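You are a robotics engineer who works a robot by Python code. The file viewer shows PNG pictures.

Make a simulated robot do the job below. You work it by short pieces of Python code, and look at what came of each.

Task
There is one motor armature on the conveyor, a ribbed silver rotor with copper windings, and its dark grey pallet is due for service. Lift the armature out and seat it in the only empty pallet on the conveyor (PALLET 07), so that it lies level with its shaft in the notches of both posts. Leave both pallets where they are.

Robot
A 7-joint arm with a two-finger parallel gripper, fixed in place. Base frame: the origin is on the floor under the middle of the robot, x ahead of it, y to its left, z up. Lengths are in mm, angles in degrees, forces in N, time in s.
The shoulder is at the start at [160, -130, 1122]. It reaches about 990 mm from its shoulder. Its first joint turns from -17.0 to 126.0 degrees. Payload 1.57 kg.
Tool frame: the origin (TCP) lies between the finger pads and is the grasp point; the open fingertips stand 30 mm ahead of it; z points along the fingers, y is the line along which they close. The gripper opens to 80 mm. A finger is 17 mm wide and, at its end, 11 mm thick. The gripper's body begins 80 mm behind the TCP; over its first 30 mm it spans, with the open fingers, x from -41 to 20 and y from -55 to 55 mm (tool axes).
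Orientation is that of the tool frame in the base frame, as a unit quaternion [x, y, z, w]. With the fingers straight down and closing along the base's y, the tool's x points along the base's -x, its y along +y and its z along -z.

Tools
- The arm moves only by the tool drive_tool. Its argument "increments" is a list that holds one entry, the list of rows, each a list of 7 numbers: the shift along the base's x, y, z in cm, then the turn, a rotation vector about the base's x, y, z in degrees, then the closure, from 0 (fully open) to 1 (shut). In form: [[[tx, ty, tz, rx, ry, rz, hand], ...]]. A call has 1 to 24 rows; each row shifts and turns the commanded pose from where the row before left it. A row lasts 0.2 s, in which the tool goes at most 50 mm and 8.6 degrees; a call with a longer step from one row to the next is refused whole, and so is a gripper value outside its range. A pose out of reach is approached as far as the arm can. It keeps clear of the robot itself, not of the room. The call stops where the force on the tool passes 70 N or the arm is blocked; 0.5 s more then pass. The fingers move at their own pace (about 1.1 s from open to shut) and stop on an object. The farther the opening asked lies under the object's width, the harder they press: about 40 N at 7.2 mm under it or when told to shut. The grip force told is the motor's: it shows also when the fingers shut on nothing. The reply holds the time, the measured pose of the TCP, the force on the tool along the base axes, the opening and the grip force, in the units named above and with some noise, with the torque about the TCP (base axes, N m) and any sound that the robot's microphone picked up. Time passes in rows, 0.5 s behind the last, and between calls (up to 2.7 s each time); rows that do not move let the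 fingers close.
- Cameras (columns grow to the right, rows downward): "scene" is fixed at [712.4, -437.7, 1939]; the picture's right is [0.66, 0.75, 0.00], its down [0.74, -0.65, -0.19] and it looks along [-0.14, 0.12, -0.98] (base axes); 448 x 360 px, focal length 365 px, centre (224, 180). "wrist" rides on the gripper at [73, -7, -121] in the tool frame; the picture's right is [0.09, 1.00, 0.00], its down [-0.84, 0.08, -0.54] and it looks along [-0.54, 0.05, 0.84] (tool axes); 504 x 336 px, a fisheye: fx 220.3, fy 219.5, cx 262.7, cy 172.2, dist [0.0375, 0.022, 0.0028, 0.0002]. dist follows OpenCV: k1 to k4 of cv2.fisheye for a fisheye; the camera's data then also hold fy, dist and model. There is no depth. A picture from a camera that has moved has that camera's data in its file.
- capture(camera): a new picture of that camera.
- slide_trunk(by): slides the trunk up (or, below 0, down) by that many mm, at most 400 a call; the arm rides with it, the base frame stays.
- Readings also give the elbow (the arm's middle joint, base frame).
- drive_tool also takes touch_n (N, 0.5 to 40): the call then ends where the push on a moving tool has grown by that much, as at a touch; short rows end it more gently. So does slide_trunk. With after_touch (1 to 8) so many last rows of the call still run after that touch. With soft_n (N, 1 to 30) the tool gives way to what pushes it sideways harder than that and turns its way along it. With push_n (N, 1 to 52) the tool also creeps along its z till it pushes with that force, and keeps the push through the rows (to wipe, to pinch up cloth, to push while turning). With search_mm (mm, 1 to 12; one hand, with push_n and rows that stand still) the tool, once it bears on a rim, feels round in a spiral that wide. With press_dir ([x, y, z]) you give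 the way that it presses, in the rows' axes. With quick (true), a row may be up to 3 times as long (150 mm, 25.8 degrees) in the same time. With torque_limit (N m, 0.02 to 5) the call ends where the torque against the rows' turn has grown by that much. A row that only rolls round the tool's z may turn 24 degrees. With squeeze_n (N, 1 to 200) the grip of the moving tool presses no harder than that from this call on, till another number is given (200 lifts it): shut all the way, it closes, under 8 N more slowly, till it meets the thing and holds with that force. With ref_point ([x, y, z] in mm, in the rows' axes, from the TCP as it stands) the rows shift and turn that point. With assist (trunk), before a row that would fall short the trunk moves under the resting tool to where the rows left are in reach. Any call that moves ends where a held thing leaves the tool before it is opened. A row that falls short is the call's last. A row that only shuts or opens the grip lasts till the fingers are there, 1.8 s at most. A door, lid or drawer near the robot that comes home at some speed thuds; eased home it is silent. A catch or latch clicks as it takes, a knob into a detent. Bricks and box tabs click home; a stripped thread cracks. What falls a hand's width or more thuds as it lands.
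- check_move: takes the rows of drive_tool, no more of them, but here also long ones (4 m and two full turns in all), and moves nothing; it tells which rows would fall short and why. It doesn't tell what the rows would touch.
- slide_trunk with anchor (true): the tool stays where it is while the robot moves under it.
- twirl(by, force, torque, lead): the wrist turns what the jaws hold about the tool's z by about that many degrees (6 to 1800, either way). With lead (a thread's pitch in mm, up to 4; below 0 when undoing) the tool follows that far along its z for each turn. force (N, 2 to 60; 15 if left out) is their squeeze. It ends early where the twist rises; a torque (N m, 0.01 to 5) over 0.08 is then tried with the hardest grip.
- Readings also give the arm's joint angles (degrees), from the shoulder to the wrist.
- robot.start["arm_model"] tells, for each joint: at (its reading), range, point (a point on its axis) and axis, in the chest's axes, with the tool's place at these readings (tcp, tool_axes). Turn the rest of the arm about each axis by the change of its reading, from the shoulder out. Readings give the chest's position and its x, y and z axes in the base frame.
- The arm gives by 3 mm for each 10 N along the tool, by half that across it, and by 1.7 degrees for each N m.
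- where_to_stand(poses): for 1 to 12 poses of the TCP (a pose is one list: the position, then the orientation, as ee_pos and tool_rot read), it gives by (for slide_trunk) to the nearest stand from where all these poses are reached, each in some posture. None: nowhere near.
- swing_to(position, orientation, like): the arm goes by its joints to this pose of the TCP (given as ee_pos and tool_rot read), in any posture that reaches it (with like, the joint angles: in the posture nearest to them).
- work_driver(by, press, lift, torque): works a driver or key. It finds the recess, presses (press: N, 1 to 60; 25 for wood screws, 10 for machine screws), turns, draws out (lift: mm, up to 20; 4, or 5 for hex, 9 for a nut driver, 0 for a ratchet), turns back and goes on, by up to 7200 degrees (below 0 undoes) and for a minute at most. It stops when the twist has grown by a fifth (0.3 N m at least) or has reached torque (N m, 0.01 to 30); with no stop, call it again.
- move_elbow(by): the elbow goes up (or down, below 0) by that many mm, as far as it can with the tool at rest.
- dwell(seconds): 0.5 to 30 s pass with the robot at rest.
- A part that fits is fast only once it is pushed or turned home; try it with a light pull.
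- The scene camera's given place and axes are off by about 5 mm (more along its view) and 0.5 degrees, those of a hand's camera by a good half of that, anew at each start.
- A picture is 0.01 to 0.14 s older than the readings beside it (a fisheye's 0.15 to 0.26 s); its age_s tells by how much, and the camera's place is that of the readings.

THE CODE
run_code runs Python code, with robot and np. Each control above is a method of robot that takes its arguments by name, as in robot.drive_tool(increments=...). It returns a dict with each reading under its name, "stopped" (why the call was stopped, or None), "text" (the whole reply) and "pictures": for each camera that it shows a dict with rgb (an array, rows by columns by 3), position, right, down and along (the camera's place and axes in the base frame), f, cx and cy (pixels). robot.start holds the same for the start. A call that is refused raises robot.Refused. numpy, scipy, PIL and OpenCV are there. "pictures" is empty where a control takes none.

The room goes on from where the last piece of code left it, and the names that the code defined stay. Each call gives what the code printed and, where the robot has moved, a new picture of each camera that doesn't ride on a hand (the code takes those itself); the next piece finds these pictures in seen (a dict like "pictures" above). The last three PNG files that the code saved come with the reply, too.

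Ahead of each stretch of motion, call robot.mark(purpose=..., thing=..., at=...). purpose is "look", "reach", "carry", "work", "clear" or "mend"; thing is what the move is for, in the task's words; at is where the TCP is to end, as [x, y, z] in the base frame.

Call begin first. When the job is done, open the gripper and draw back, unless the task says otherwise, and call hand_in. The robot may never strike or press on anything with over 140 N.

Request:
begin()

```text
The code runs in /workdir/runs/start0.
time: 0.0
ee_pos: [513.7, -25.1, 1272.3]
tool_rot: [0.0, 1.0, -0.001, 0.0]
ft_force: [-0.5, -0.5, 1.2]
ft_torque: [-0.02, 0.02, -0.01]
opening: 79.9
finger_force: 0.1
joint angles: [36.4, -6.6, 48.1, 105.0, 5.0, 79.5, 10.5]
elbow: [162.4, -93.2, 1525.0]
trunk travel left (down, up): [-697.0, 93.0]
chest position: [161.1, 0.5, 1121.4]
chest axes: [[1.0, 0.0002, -0.0003], [-0.0002, 1.0, -0.0003], [0.0003, 0.0003, 1.0]]
at 0 s; pictures: scene
```

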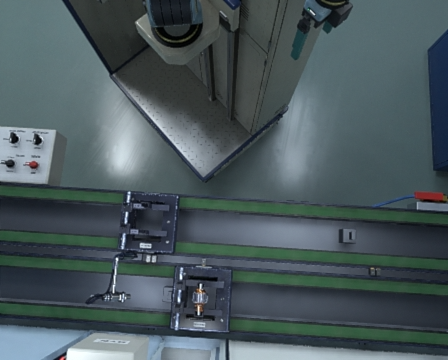

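```python
import cv2
from PIL import Image
print({k:v for k,v in robot.start.items() if k not in('pictures',)})
for k,p in robot.start['pictures'].items():
    print(k,{a:b for a,b in p.items() if a!='rgb'})
s=robot.capture(camera='scene'); w=robot.capture(camera='wrist')
print(s.keys())
S=s['pictures']['scene']; W=w['pictures']['wrist']
print({a:b for a,b in W.items() if a!='rgb'})
def save(name,rgb,sc=2,box=None):
    im=rgb if box is None else rgb[box[1]:box[3],box[0]:box[2]]
    im=cv2.resize(np.asarray(im,dtype=np.uint8),None,fx=sc,fy=sc,interpolation=cv2.INTER_CUBIC)
    Image.fromarray(im).save(name)
save('s.png',S['rgb'],3); save('w.png',W['rgb'],2); save('sz.png',S['rgb'],7,(100,180,260,345))
```

```text
{'stopped': None, 'text': 'time: 0.0\nee_pos: [513.7, -25.1, 1272.3]\ntool_rot: [0.0, 1.0, -0.001, 0.0]\nft_force: [-0.5, -0.5, 1.2]\nft_torque: [-0.02, 0.02, -0.01]\nopening: 79.9\nfinger_force: 0.1\njoint angles: [36.4, -6.6, 48.1, 105.0, 5.0, 79.5, 10.5]\nelbow: [162.4, -93.2, 1525.0]\ntrunk travel left (down, up): [-697.0, 93.0]\nchest position: [161.1, 0.5, 1121.4]\nchest axes: [[1.0, 0.0002, -0.0003], [-0.0002, 1.0, -0.0003], [0.0003, 0.0003, 1.0]]', 'time': 0.0, 'ee_pos': [513.7, -25.1, 1272.3], 'tool_rot': [0.0, 1.0, -0.001, 0.0], 'ft_force': [-0.5, -0.5, 1.2], 'ft_torque': [-0.02, 0.02, -0.01], 'opening': 79.9, 'finger_force': 0.1, 'joint angles': [36.4, -6.6, 48.1, 105.0, 5.0, 79.5, 10.5], 'elbow': [162.4, -93.2, 1525.0], 'trunk travel left (down, up)': [-697.0, 93.0], 'chest position': [161.1, 0.5, 1121.4], 'chest axes': [[1.0, 0.0002, -0.0003], [-0.0002, 1.0, -0.0003], [0.0003, 0.0003, 1.0]], 'arm_model': {'at': [36.41, -6.64, 48.06, 105.02, 5.01, 79.5, 10.52], 'range': [[-15.0, 124.0], [-18.0, 155.0], [-147.0, 147.0], [2.0, 147.0], [-164.0, 164.0],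 [-115.0, 115.0], [-172.0, 172.0]], 'point': [[-0.3, -130.3, -99.6], [-0.4, -130.3, 0.4], [-11.7, -122.1, 120.4], [0.1, -94.8, 403.5], [116.9, -69.6, 420.9], [351.7, -25.9, 376.6], [351.7, -25.9, 306.6]], 'axis': [[0.0003, 0.0003, -1.0], [0.5936, 0.8048, 0.0004], [-0.0934, 0.0684, 0.9933], [-0.1979, 0.9765, -0.0858], [0.9666, 0.1798, -0.1823], [-0.1829, 0.9831, 0.0001], [0.0, 0.0001, -1.0]], 'slides': [False, False, False, False, False, False, False], 'tcp': [351.7, -25.9, 151.6], 'tool_axes': [[-1.0, -0.0002, 0.0], [-0.0002, 1.0, 0.0001], [0.0, 0.0001, -1.0]]}}
scene {'position': array([ 712.4, -437.7, 1939. ]), 'right': array([0.6596, 0.7516, 0.    ]), 'down': array([ 0.7384, -0.648 , -0.1866]), 'along': array([-0.1403,  0.1231, -0.9824]), 'f': 365.3, 'cx': 224.0, 'cy': 180.0, 'age_s': 0.102}
wrist {'position': array([ 439.4,  -31.9, 1394.8]), 'right': array([-0.0922,  0.9957, -0.001 ]), 'down': array([0.8373, 0.078 , 0.5413]), 'along': array([ 0.5391,  0.049 , -0.8409]), 'f': 220.3, 'cx': 262.7, 'cy': 172.2, 'fy': 219.5, 'dist': array([0.0375, 0.022 , 0.0028, 0.0002]), 'model': 'fisheye', 'age_s': 0.222}
dict_keys(['stopped', 'text', 'taken', 'pictures'])
{'position': array([ 439.4,  -31.9, 1394.8]), 'right': array([-0.0922,  0.9957, -0.001 ]), 'down': array([0.8373, 0.078 , 0.5413]), 'along': array([ 0.5391,  0.049 , -0.8409]), 'f': 220.3, 'cx': 262.7, 'cy': 172.2, 'fy': 219.5, 'dist': array([0.0375, 0.022 , 0.0028, 0.0002]), 'model': 'fisheye', 'age_s': 0.222}
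at 0 s; pictures: s.png, w.png, sz.png
```

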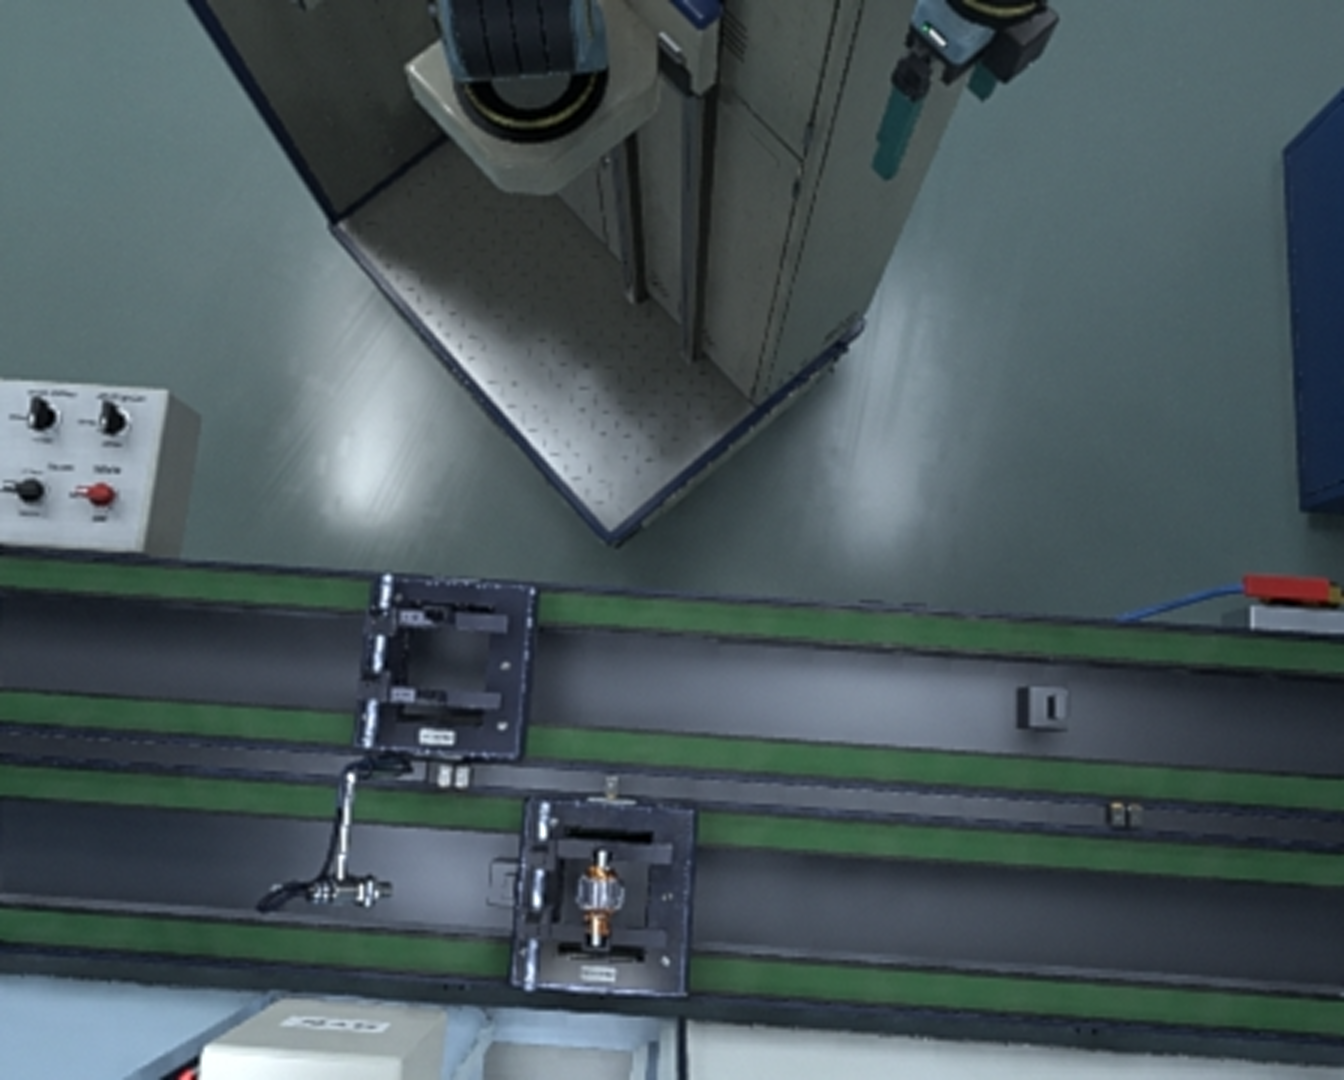

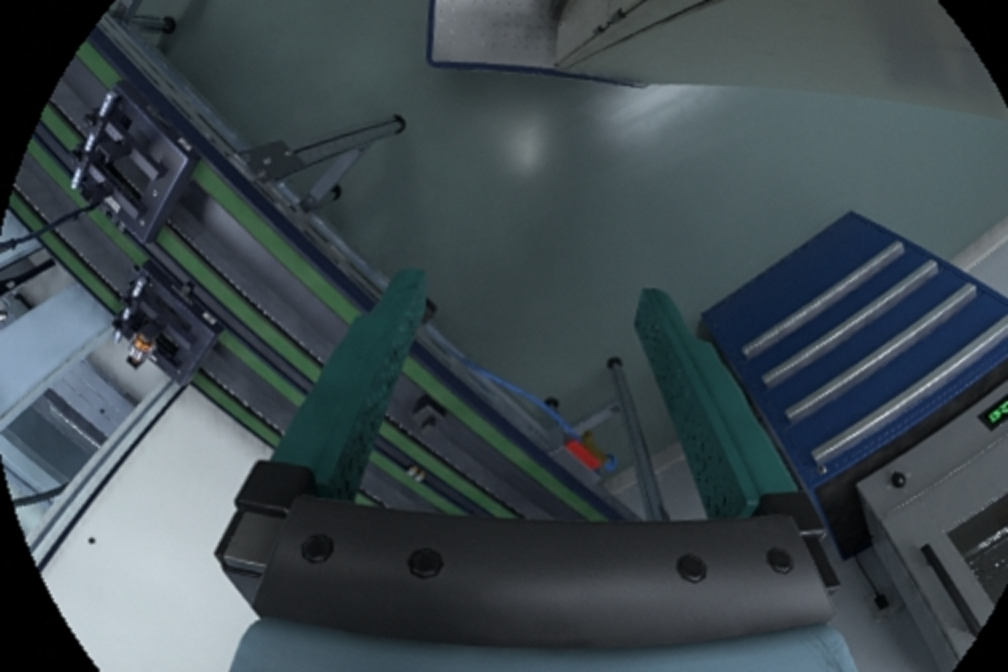

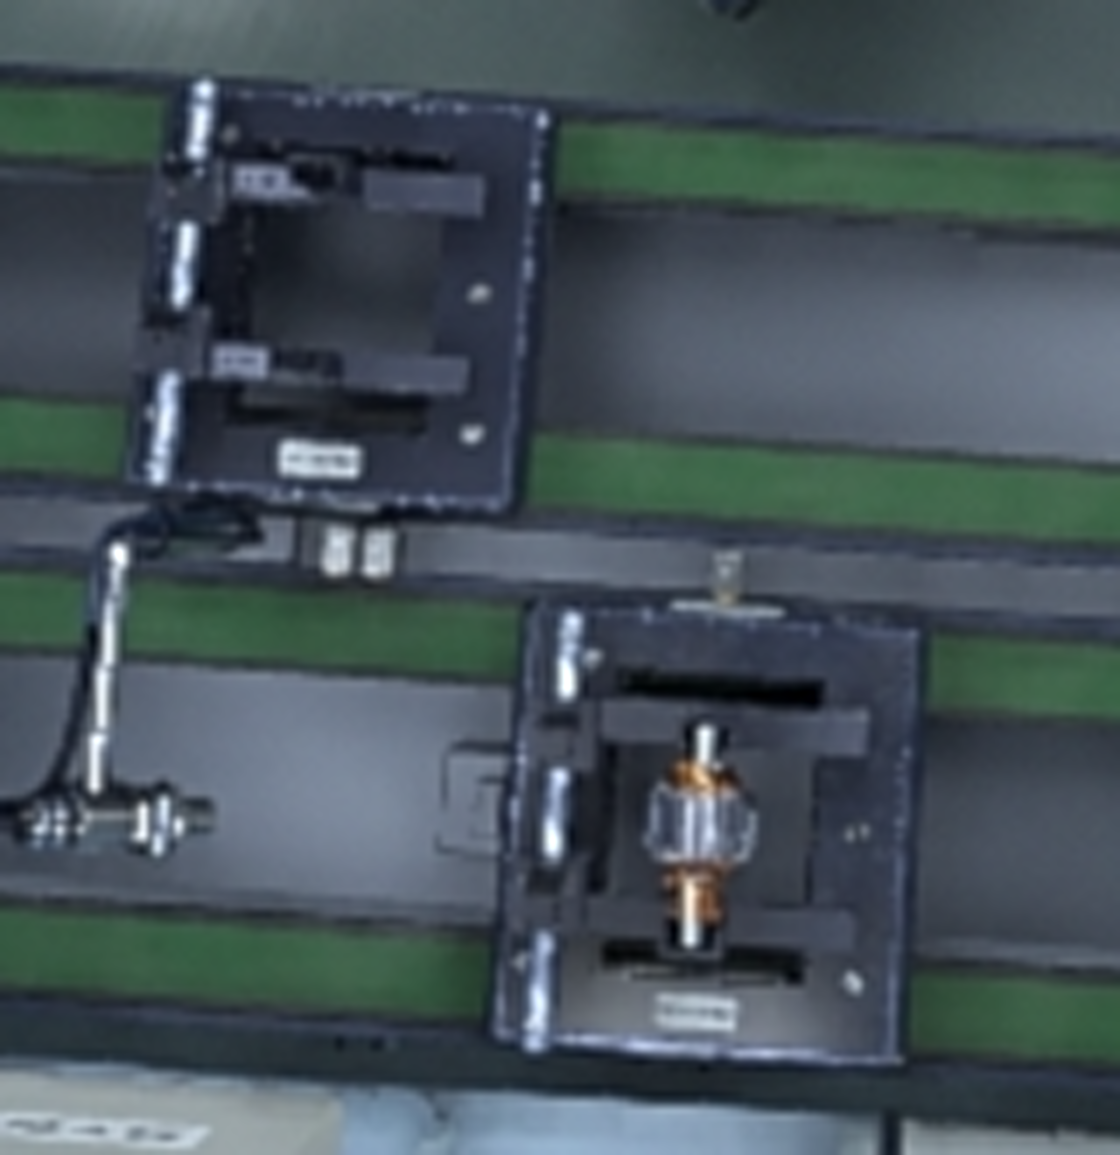

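```python
from scipy.spatial.transform import Rotation as R
def cap(cam,n=6):
    ps=[robot.capture(camera=cam)['pictures'][cam] for i in range(n)]
    P=dict(ps[-1]); P['rgb']=np.mean([p['rgb'].astype(float) for p in ps],0).clip(0,255).astype(np.uint8)
    for k in('position','right','down','along'): P[k]=np.mean([np.array(p[k],float) for p in ps],0)
    return P
def ray(P,u,v):
    if P.get('model')=='fisheye':
        K=np.array([[P['f'],0,P['cx']],[0,P['fy'],P['cy']],[0,0,1]])
        x=(u-P['cx'])/P['f']; y=(v-P['cy'])/P['fy']; td=np.hypot(x,y); t=td; k=P['dist']
        for i in range(30): t=td/(1+k[0]*t**2+k[1]*t**4+k[2]*t**6+k[3]*t**8)
        d=np.array([np.sin(t)*x/max(td,1e-9),np.sin(t)*y/max(td,1e-9),np.cos(t)])
    else: d=np.array([(u-P['cx'])/P['f'],(v-P['cy'])/P['f'],1])
    d=d[0]*P['right']+d[1]*P['down']+d[2]*P['along']
    return np.array(P['position'],float),d/np.linalg.norm(d)
def proj(P,X):
    X=np.atleast_2d(X)-P['position']; x=X@P['right']; y=X@P['down']; z=X@P['along']
    if P.get('model')=='fisheye':
        r=np.hypot(x,y); t=np.arctan2(r,z); k=P['dist']; td=t*(1+k[0]*t**2+k[1]*t**4+k[2]*t**6+k[3]*t**8)
        return np.stack([P['cx']+P['f']*td*x/r,P['cy']+P['fy']*td*y/r],1)
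    return np.stack([P['cx']+P['f']*x/z,P['cy']+P['f']*y/z],1)
def tri(*obs):
    A=np.zeros((3,3));b=np.zeros(3);rs=[]
    for P,u,v in obs:
        o,d=ray(P,u,v);M=np.eye(3)-np.outer(d,d);A+=M;b+=M@o;rs.append((o,M))
    X=np.linalg.solve(A,b);return X.round(1),[round(float(np.linalg.norm(M@(X-o))),1) for o,M in rs]
def onz(P,u,v,z):
    o,d=ray(P,u,v);return o+d*(z-o[2])/d[2]
def zoom(name,P,box,sc,gamma=1.0,pts=None,grid=10):
    im=P['rgb'][box[1]:box[3],box[0]:box[2]].astype(float)/255
    im=(im**gamma*255).astype(np.uint8)
    im=cv2.resize(im,None,fx=sc,fy=sc,interpolation=cv2.INTER_CUBIC)
    tx=lambda u:int(round((u-box[0]+.5)*sc-.5)); ty=lambda v:int(round((v-box[1]+.5)*sc-.5))
    for u in range((box[0]//grid+1)*grid,box[2],grid):
        cv2.line(im,(tx(u),0),(tx(u),8),(255,255,0),1);cv2.putText(im,str(u),(tx(u)-12,20),0,.4,(255,255,0),1)
    for v in range((box[1]//grid+1)*grid,box[3],grid):
        cv2.line(im,(0,ty(v)),(8,ty(v)),(255,255,0),1);cv2.putText(im,str(v),(10,ty(v)+4),0,.4,(255,255,0),1)
        for u in range((box[0]//grid+1)*grid,box[2],grid): cv2.circle(im,(tx(u),ty(v)),1,(255,255,0),-1)
    if pts is not None:
        for u,v in pts: cv2.circle(im,(tx(u),ty(v)),2,(255,0,0),-1)
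    Image.fromarray(im).save(name)
S0=cap('scene',10);W0=cap('wrist',10)
zoom('a.png',S0,(80,180,250,345),7,.7);zoom('b.png',W0,(0,30,130,200),7,.7)
```

```text
at 0 s; pictures: a.png, b.png
```

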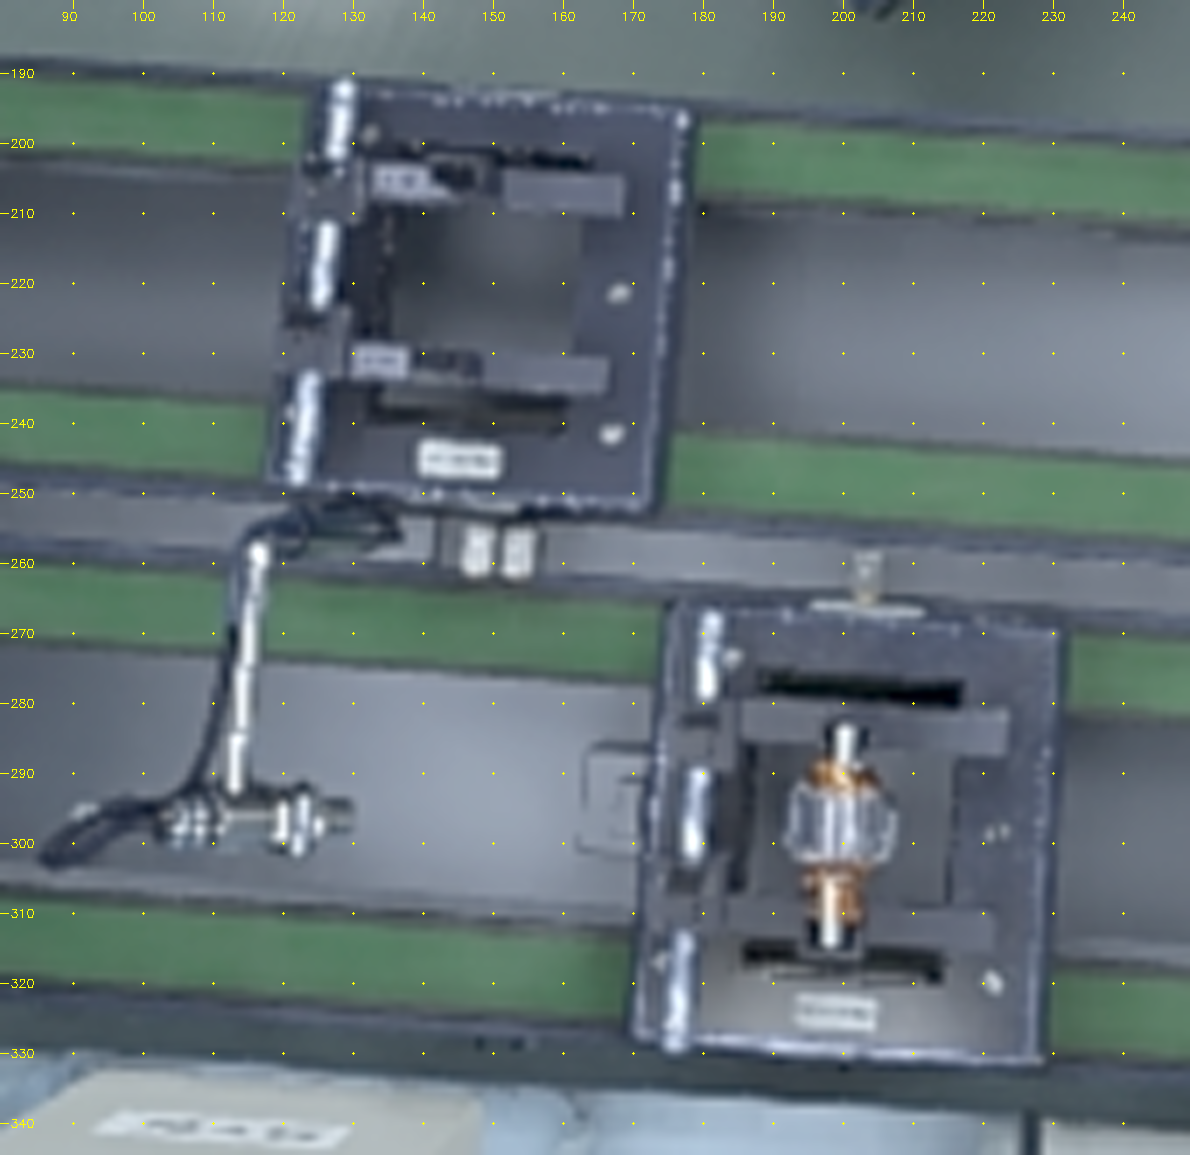

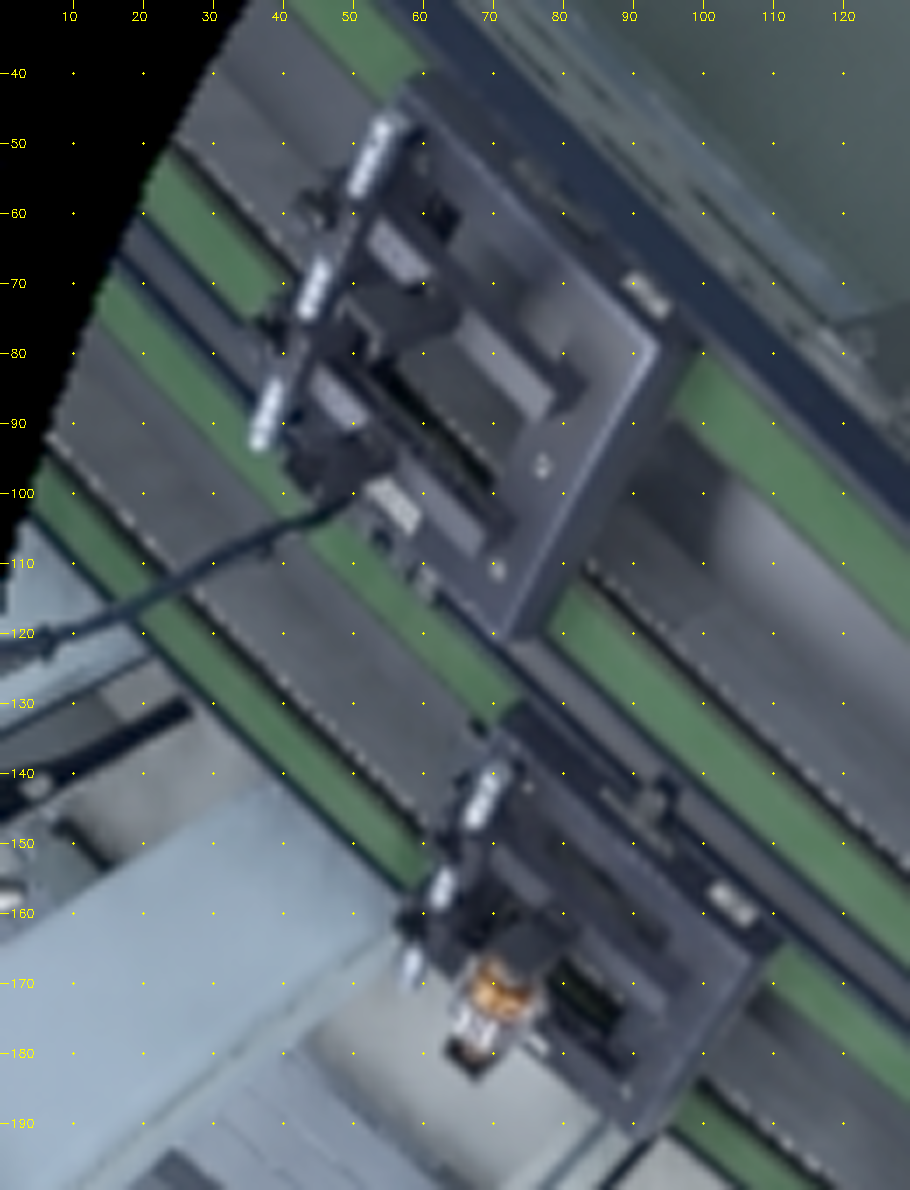

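```python
for n,a,b in [('E screw mid',(168,221.3),(77,96)),('E screw far',(166.9,241.6),(70.7,111)),('E label',(145.3,245.2),(56,101.5)),('E corner',(177.3,196.3),(93.3,79.3)),
 ('E rod0',(128.8,192),(55,47)),('E rod1',(122.2,248),(36.5,93)),
 ('arm',(199.6,297.3),(69.5,174.5)),('F screw far',(221.3,319.8),(89,185.6)),('F corner',(231,270),(108,166)),('F rod0',(181.3,267.5),(70,140)),('F rod1',(176,329),(58,170)),('sensor pole',(116.5,258),(4,121.5))]:
    print(n,*tri((S0,*a),(W0,*b)))
```

```text
E screw mid [ 552.4 -503.9  923.1] [0.1, 0.1]
E screw far [ 593.2 -541.6  922.4] [0.0, 0.0]
E label [ 562.8 -591.8  922.9] [1.1, 1.1]
E corner [ 514.  -440.1  919.7] [1.3, 1.3]
E rod0 [ 421.2 -532.8  940.3] [0.3, 0.3]
E rod1 [ 530.1 -640.1  943.4] [0.4, 0.4]
arm [ 761.6 -561.   983.6] [1.0, 1.0]
F screw far [ 844.9 -563.1  924.7] [0.3, 0.3]
F corner [ 766.1 -459.8  917.7] [0.3, 0.3]
F rod0 [ 672.5 -554.4  942.7] [0.7, 0.7]
F rod1 [ 782.7 -663.7  941.4] [0.4, 0.4]
sensor pole [ 563.2 -639.2 1064.7] [2.1, 2.1]
at 0 s; pictures: none, as the robot has not moved
```

```python
for n,uv,z in [('shaft near',(200.5,283.3),984),('shaft far',(198.2,314.7),984),('Epost near',(144.3,204.8),984),('Epost far',(141.5,231.5),984),('sensor',(113,297),1065),('sensor tip',(130,296),1030)]:
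    print(n,onz(S0,*uv,z).round(1))
last=robot.start
def rot_down(yaw): return R.from_euler('z',yaw,degrees=True)*R.from_quat([0,1,0,0])
def prof(n):
    t=np.linspace(0,1,n+1); return t*t*(3-2*t) if n>2 else t
def rows_to(pos,rot,hand,n,p0=None,r0=None):
    p0=np.array(last['ee_pos'] if p0 is None else p0,float); r0=R.from_quat(last['tool_rot']) if r0 is None else r0
    d=(np.array(pos,float)-p0)/10; rv=np.zeros(3) if rot is None else (rot*r0.inv()).as_rotvec(degrees=True)
    return [[*(d*k),*(rv*k),hand] for k in np.diff(prof(n))]
def drive(rows,**kw):
    global last
    last=robot.drive_tool(increments=[[[float(x) for x in r] for r in rows]],**kw); print(last['text']); return last
r1=rows_to([690,-460,1140],rot_down(-44.5),0,16)
r2=rows_to([762,-561,1070],None,0,1,[690,-460,1140])+rows_to([762,-561,984],None,0,1,[762,-561,1070])+rows_to([762,-561,1060],None,0,1,[762,-561,984])+rows_to([515,-540,1060],None,0,1,[762,-561,1060])+rows_to([515,-540,984],None,0,1,[515,-540,1060])
print(robot.check_move(increments=[[[float(x) for x in r] for r in r1+r2]])['text'])
```

```text
shaft near [ 736.5 -537.8  984. ]
shaft far [ 790.  -591.2  984. ]
Epost near [ 487.7 -519.2  984. ]
Epost far [ 537.1 -568.4  984. ]
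sensor [ 625. -700. 1065.]
sensor tip [ 646.5 -678.6 1030. ]
every row is in reach
at 0 s; pictures: scene
```

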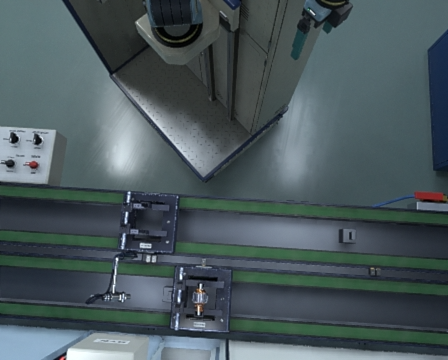

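```python
robot.mark(purpose='reach',thing='motor armature',at=[762,-561,984])
drive(rows_to([705,-460,1120],rot_down(-44.7),0,16))
W1=cap('wrist',10)
zoom('a.png',W1,(0,0,504,336),2,.75,grid=50)
```

```text
time: 4.5
ee_pos: [703.6, -460.1, 1120.5]
tool_rot: [0.379, 0.925, 0.002, -0.002]
ft_force: [-0.8, 0.0, -0.1]
ft_torque: [0.03, 0.03, 0.0]
opening: 79.9
finger_force: 0.0
joint angles: [44.9, 40.7, 24.7, 67.9, -16.2, 74.9, 23.2]
elbow: [375.9, -323.3, 1404.7]
joints allow a turn about the tool's z of: [170.0, -220.0]
trunk travel left (down, up): [-697.0, 93.0]
chest position: [159.7, -0.6, 1120.7]
chest axes: [[1.0, 0.0, -0.0006], [0.0, 1.0, 0.0003], [0.0006, -0.0003, 1.0]]
at 4 s; pictures: scene, a.png
```

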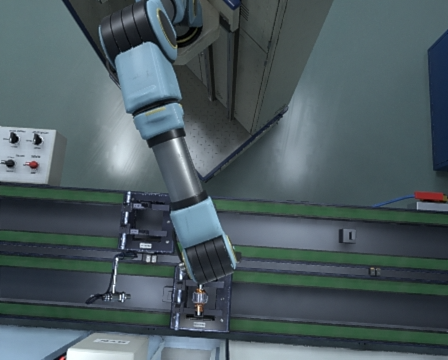

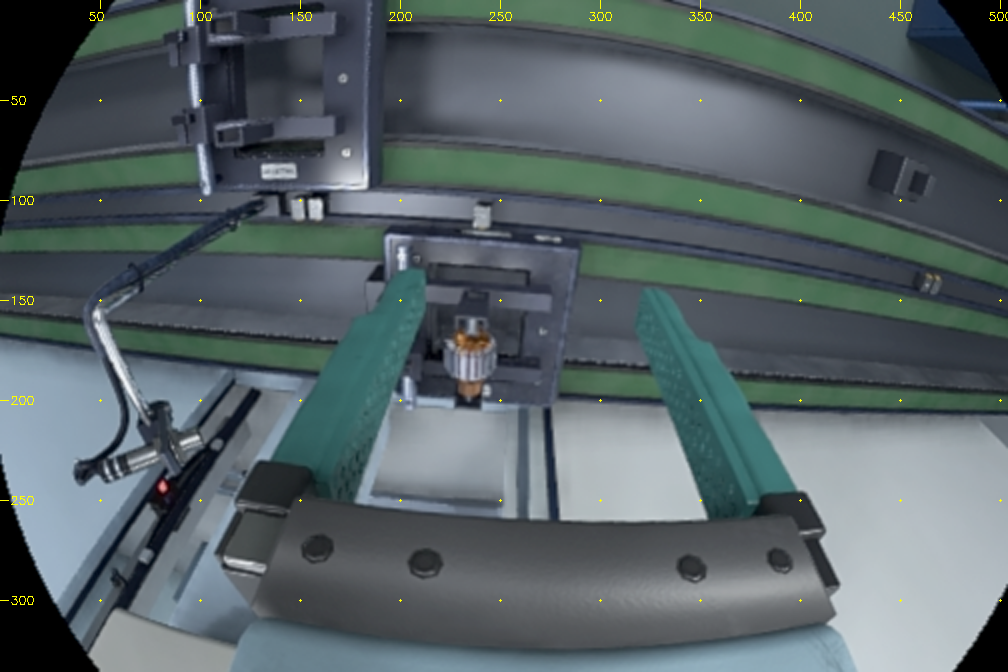

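```python
zoom('a.png',W1,(75,0,200,115),9,.65);zoom('b.png',W1,(180,100,300,215),9,.7)
```

```text
at 4 s; pictures: a.png, b.png
```

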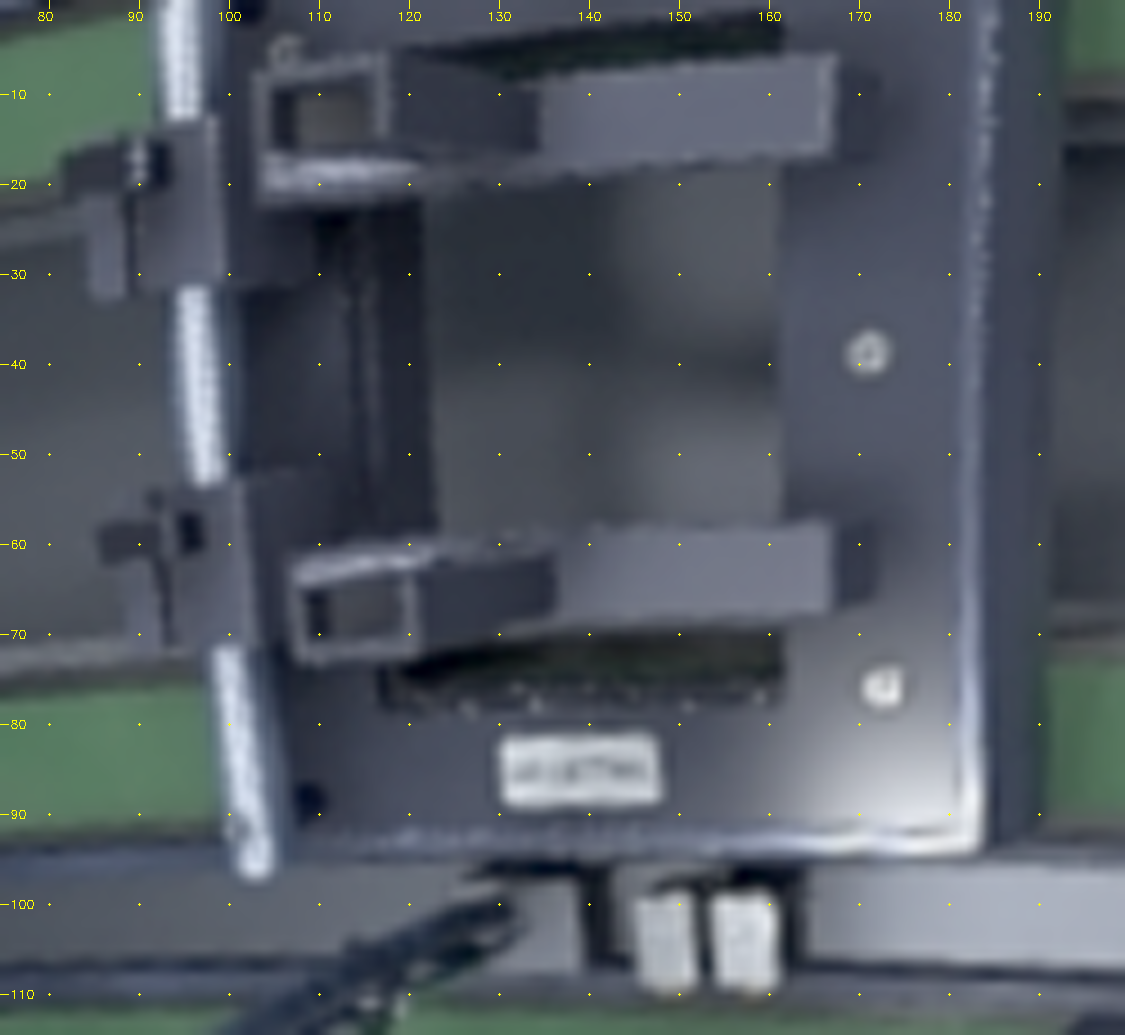

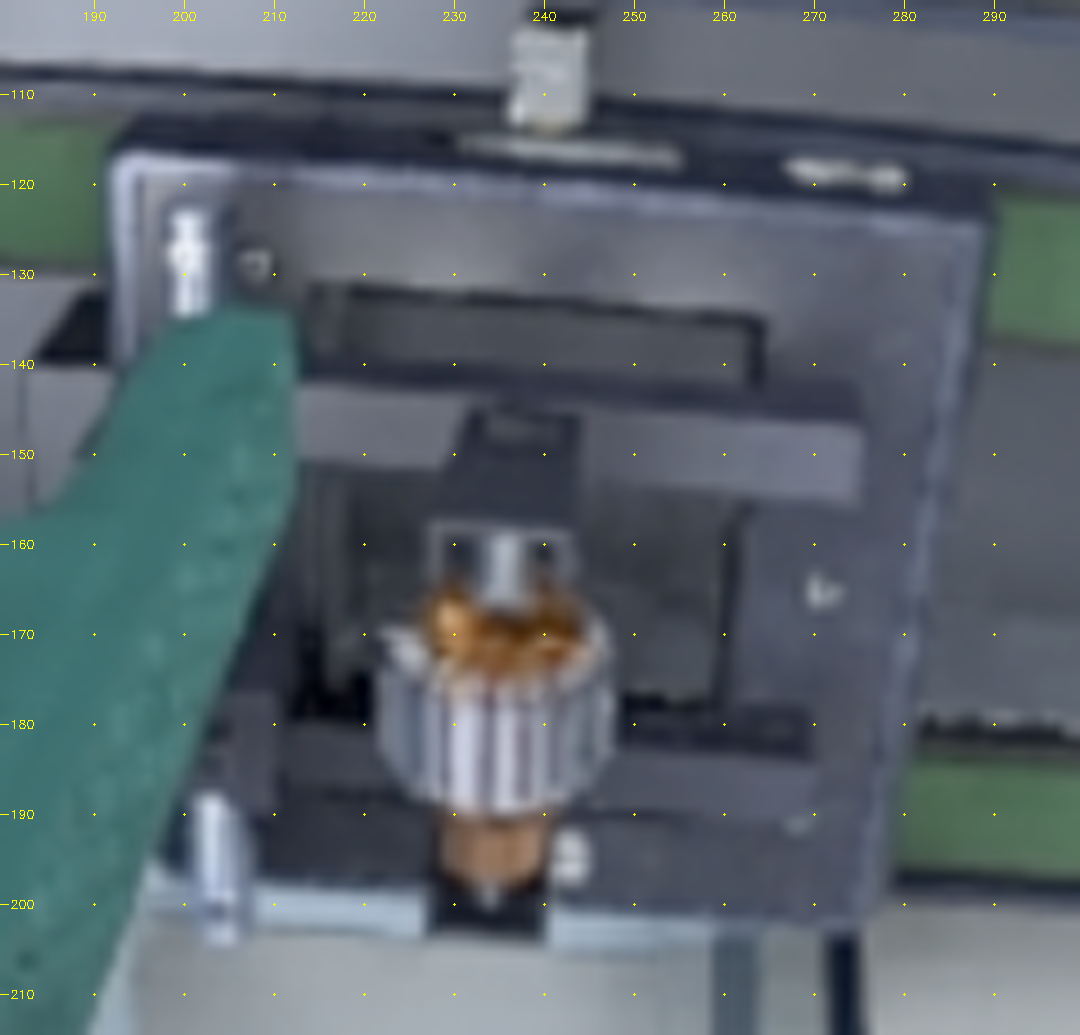

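```python
for n,o in [('E screw mid',[(S0,168,221.3),(W0,77,96),(W1,171,38.8)]),('E screw far',[(S0,166.9,241.6),(W0,70.7,111),(W1,172.6,75.8)]),('E label',[(S0,145.3,245.2),(W1,139,85.1)]),
 ('F screw mid',[(S0,222,298.5),(W1,271,165.3)]),('F screw far',[(S0,221.3,319.8),(W0,89,185.6),(W1,268,191)]),('F screw near',[(S0,184.2,273.3),(W0,75,142),(W1,208,128.8)]),
 ('arm',[(S0,199.6,297.3),(W0,69.5,174.5),(W1,234.6,178)]),('shaft near',[(S0,200.5,283.3),(W1,235.8,159)]),('shaft far',[(S0,198.2,314.7),(W1,233.8,200)]),
 ('Epost near',[(S0,144.3,204.8),(W1,110.3,12)]),('Epost far',[(S0,141.5,231.5),(W1,114.3,67.5)]),('pole',[(S0,116.5,258),(W0,4,121.5),(W1,48.5,156)]),('sensor',[(S0,113,297),(W1,80,220)])]:
    print(n,*tri(*o))
```

```text
E screw mid [ 552.2 -503.   923.5] [0.9, 0.4, 1.2]
E screw far [ 592.5 -540.4  923.1] [1.4, 0.5, 1.8]
E label [ 559.9 -592.9  916.9] [0.9, 0.9]
F screw mid [ 806.6 -526.7  915.3] [0.6, 0.6]
F screw far [ 844.4 -562.8  923.5] [0.7, 1.4, 1.9]
F screw near [ 688.7 -560.   921.2] [0.7, 0.5, 1.1]
arm [ 760.6 -560.   982. ] [1.8, 2.5, 3.5]
shaft near [ 737.4 -538.   975.4] [1.0, 1.0]
shaft far [ 791.3 -592.5  973.1] [0.6, 0.6]
Epost near [ 485.7 -518.1  980.2] [1.7, 1.7]
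Epost far [ 534.2 -568.5  976.7] [1.7, 1.7]
pole [ 562.7 -637.8 1076.5] [0.8, 10.5, 11.0]
sensor [ 630.  -691.1 1094.4] [2.1, 2.1]
at 4 s; pictures: none, as the robot has not moved
```

```python
robot.mark(purpose='reach',thing='motor armature',at=[762,-562,988])
drive(rows_to([761.5,-561.5,1052],rot_down(-45),0.25,8))
W2=cap('wrist',10); L2=last
zoom('a.png',W2,(0,0,504,336),2,.75,grid=50);zoom('b.png',W2,(205,70,325,190),9,.7)
```

```text
time: 6.5
ee_pos: [762.9, -560.3, 1052.5]
tool_rot: [0.382, 0.924, 0.002, 0.002]
ft_force: [0.9, -0.5, 0.0]
ft_torque: [0.03, -0.04, -0.02]
opening: 60.1
finger_force: 0.1
joint angles: [40.6, 65.2, 21.1, 29.2, -18.9, 87.2, 14.5]
elbow: [456.7, -366.6, 1257.0]
joints allow a turn about the tool's z of: [160.0, -190.0]
trunk travel left (down, up): [-697.0, 93.0]
chest position: [159.8, -0.8, 1120.7]
chest axes: [[1.0, 0.0, -0.0006], [0.0, 1.0, 0.0004], [0.0006, -0.0004, 1.0]]
at 6 s; pictures: scene, a.png, b.png
```

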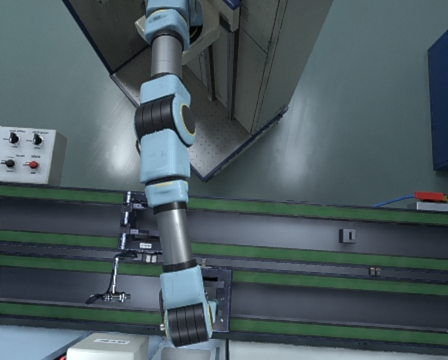

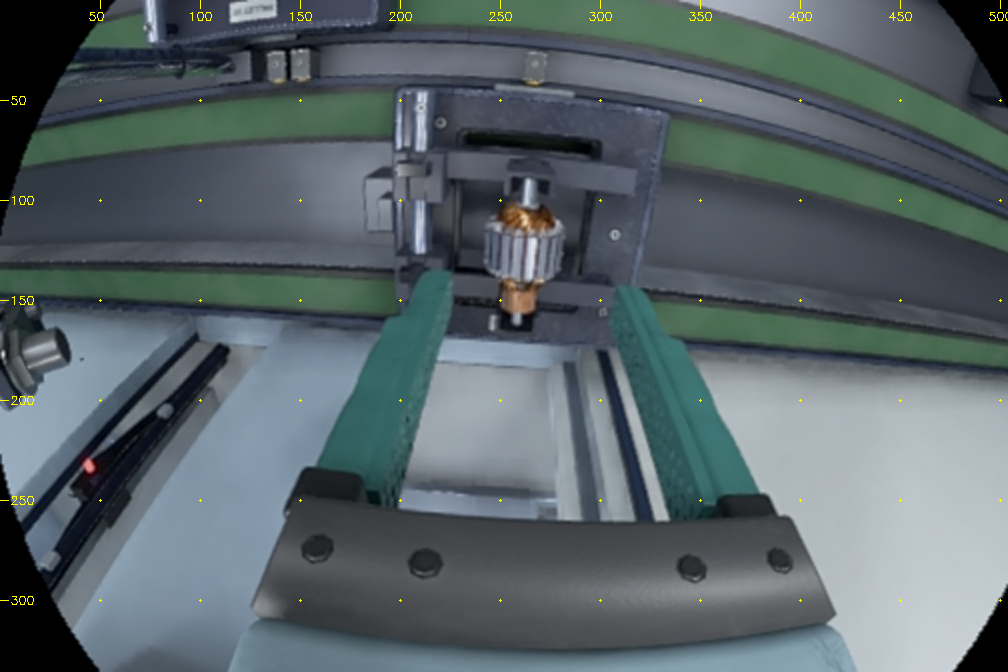

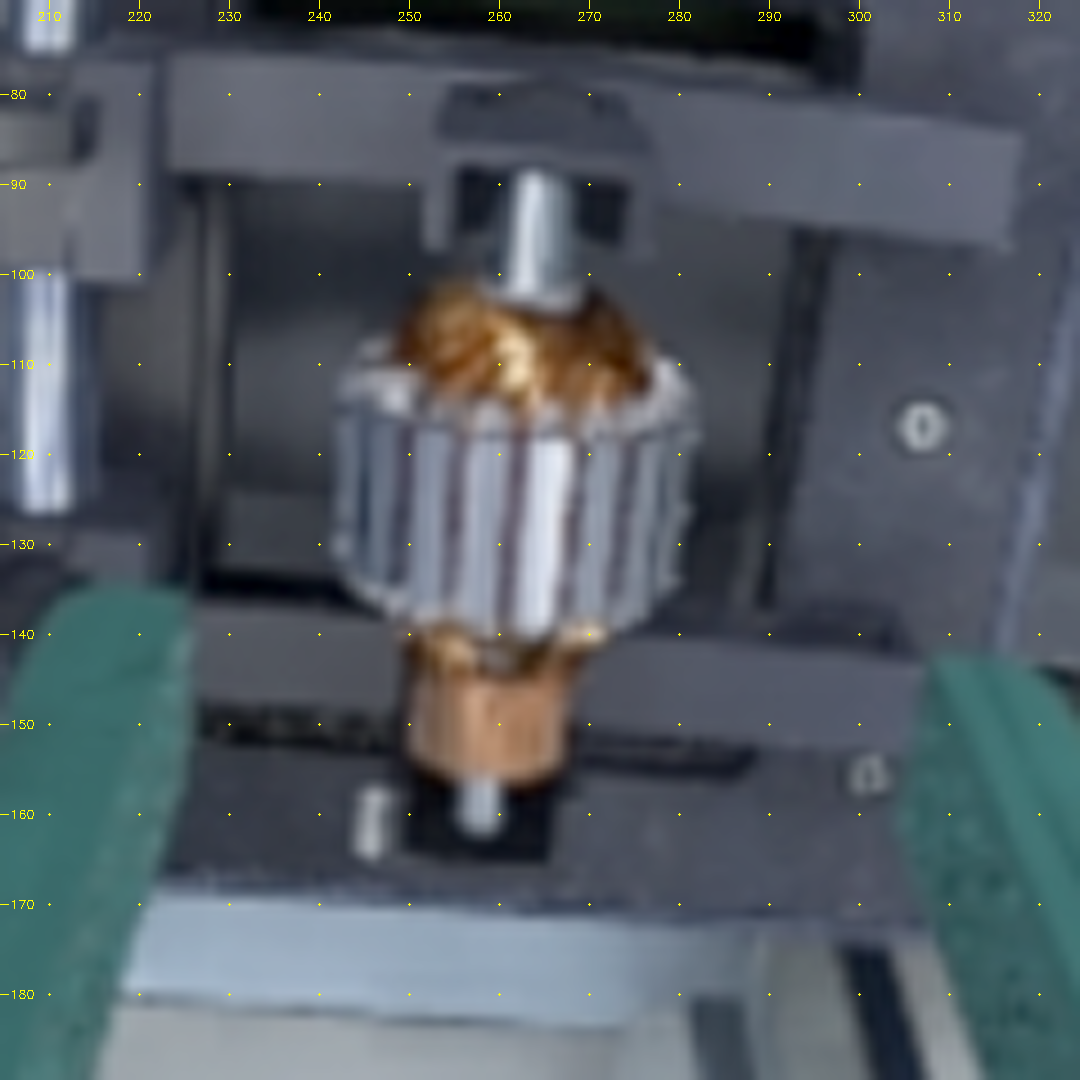

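```python
from scipy.optimize import least_squares
def tool2base(L,p): return np.array(L['ee_pos'])+R.from_quat(L['tool_rot']).apply(p)
print(proj(W2,tool2base(L2,[[8.5,-30,30],[8.5,30,30],[-8.5,-30,30],[-8.5,30,30],[0,0,0],[0,0,30],[0,0,74]])))
zoom('a.png',W2,(190,30,345,185),7,.7,pts=proj(W2,tool2base(L2,[[8.5,-30,30],[8.5,30,30],[-8.5,-30,30],[-8.5,30,30],[8.5,-41,30],[8.5,41,30],[0,0,74],[38,0,74],[-38,0,74]])))
zoom('b.png',W2,(100,0,200,60),10,.7)
zoom('c.png',W2,(130,120,400,300),4,.7,pts=proj(W2,tool2base(L2,[[x,y,z] for x in(-8.5,8.5) for y in(-30,30) for z in range(-60,31,10)])),grid=20)
```

```text
[[224.78480302 132.11688482]
 [304.35499246 138.9143203 ]
 [224.56883248 152.14196674]
 [300.47716609 158.30057264]
 [264.01727231 165.6585437 ]
 [263.8494858  145.36585064]
 [263.6749015  125.08542915]]
at 6 s; pictures: a.png, b.png, c.png
```

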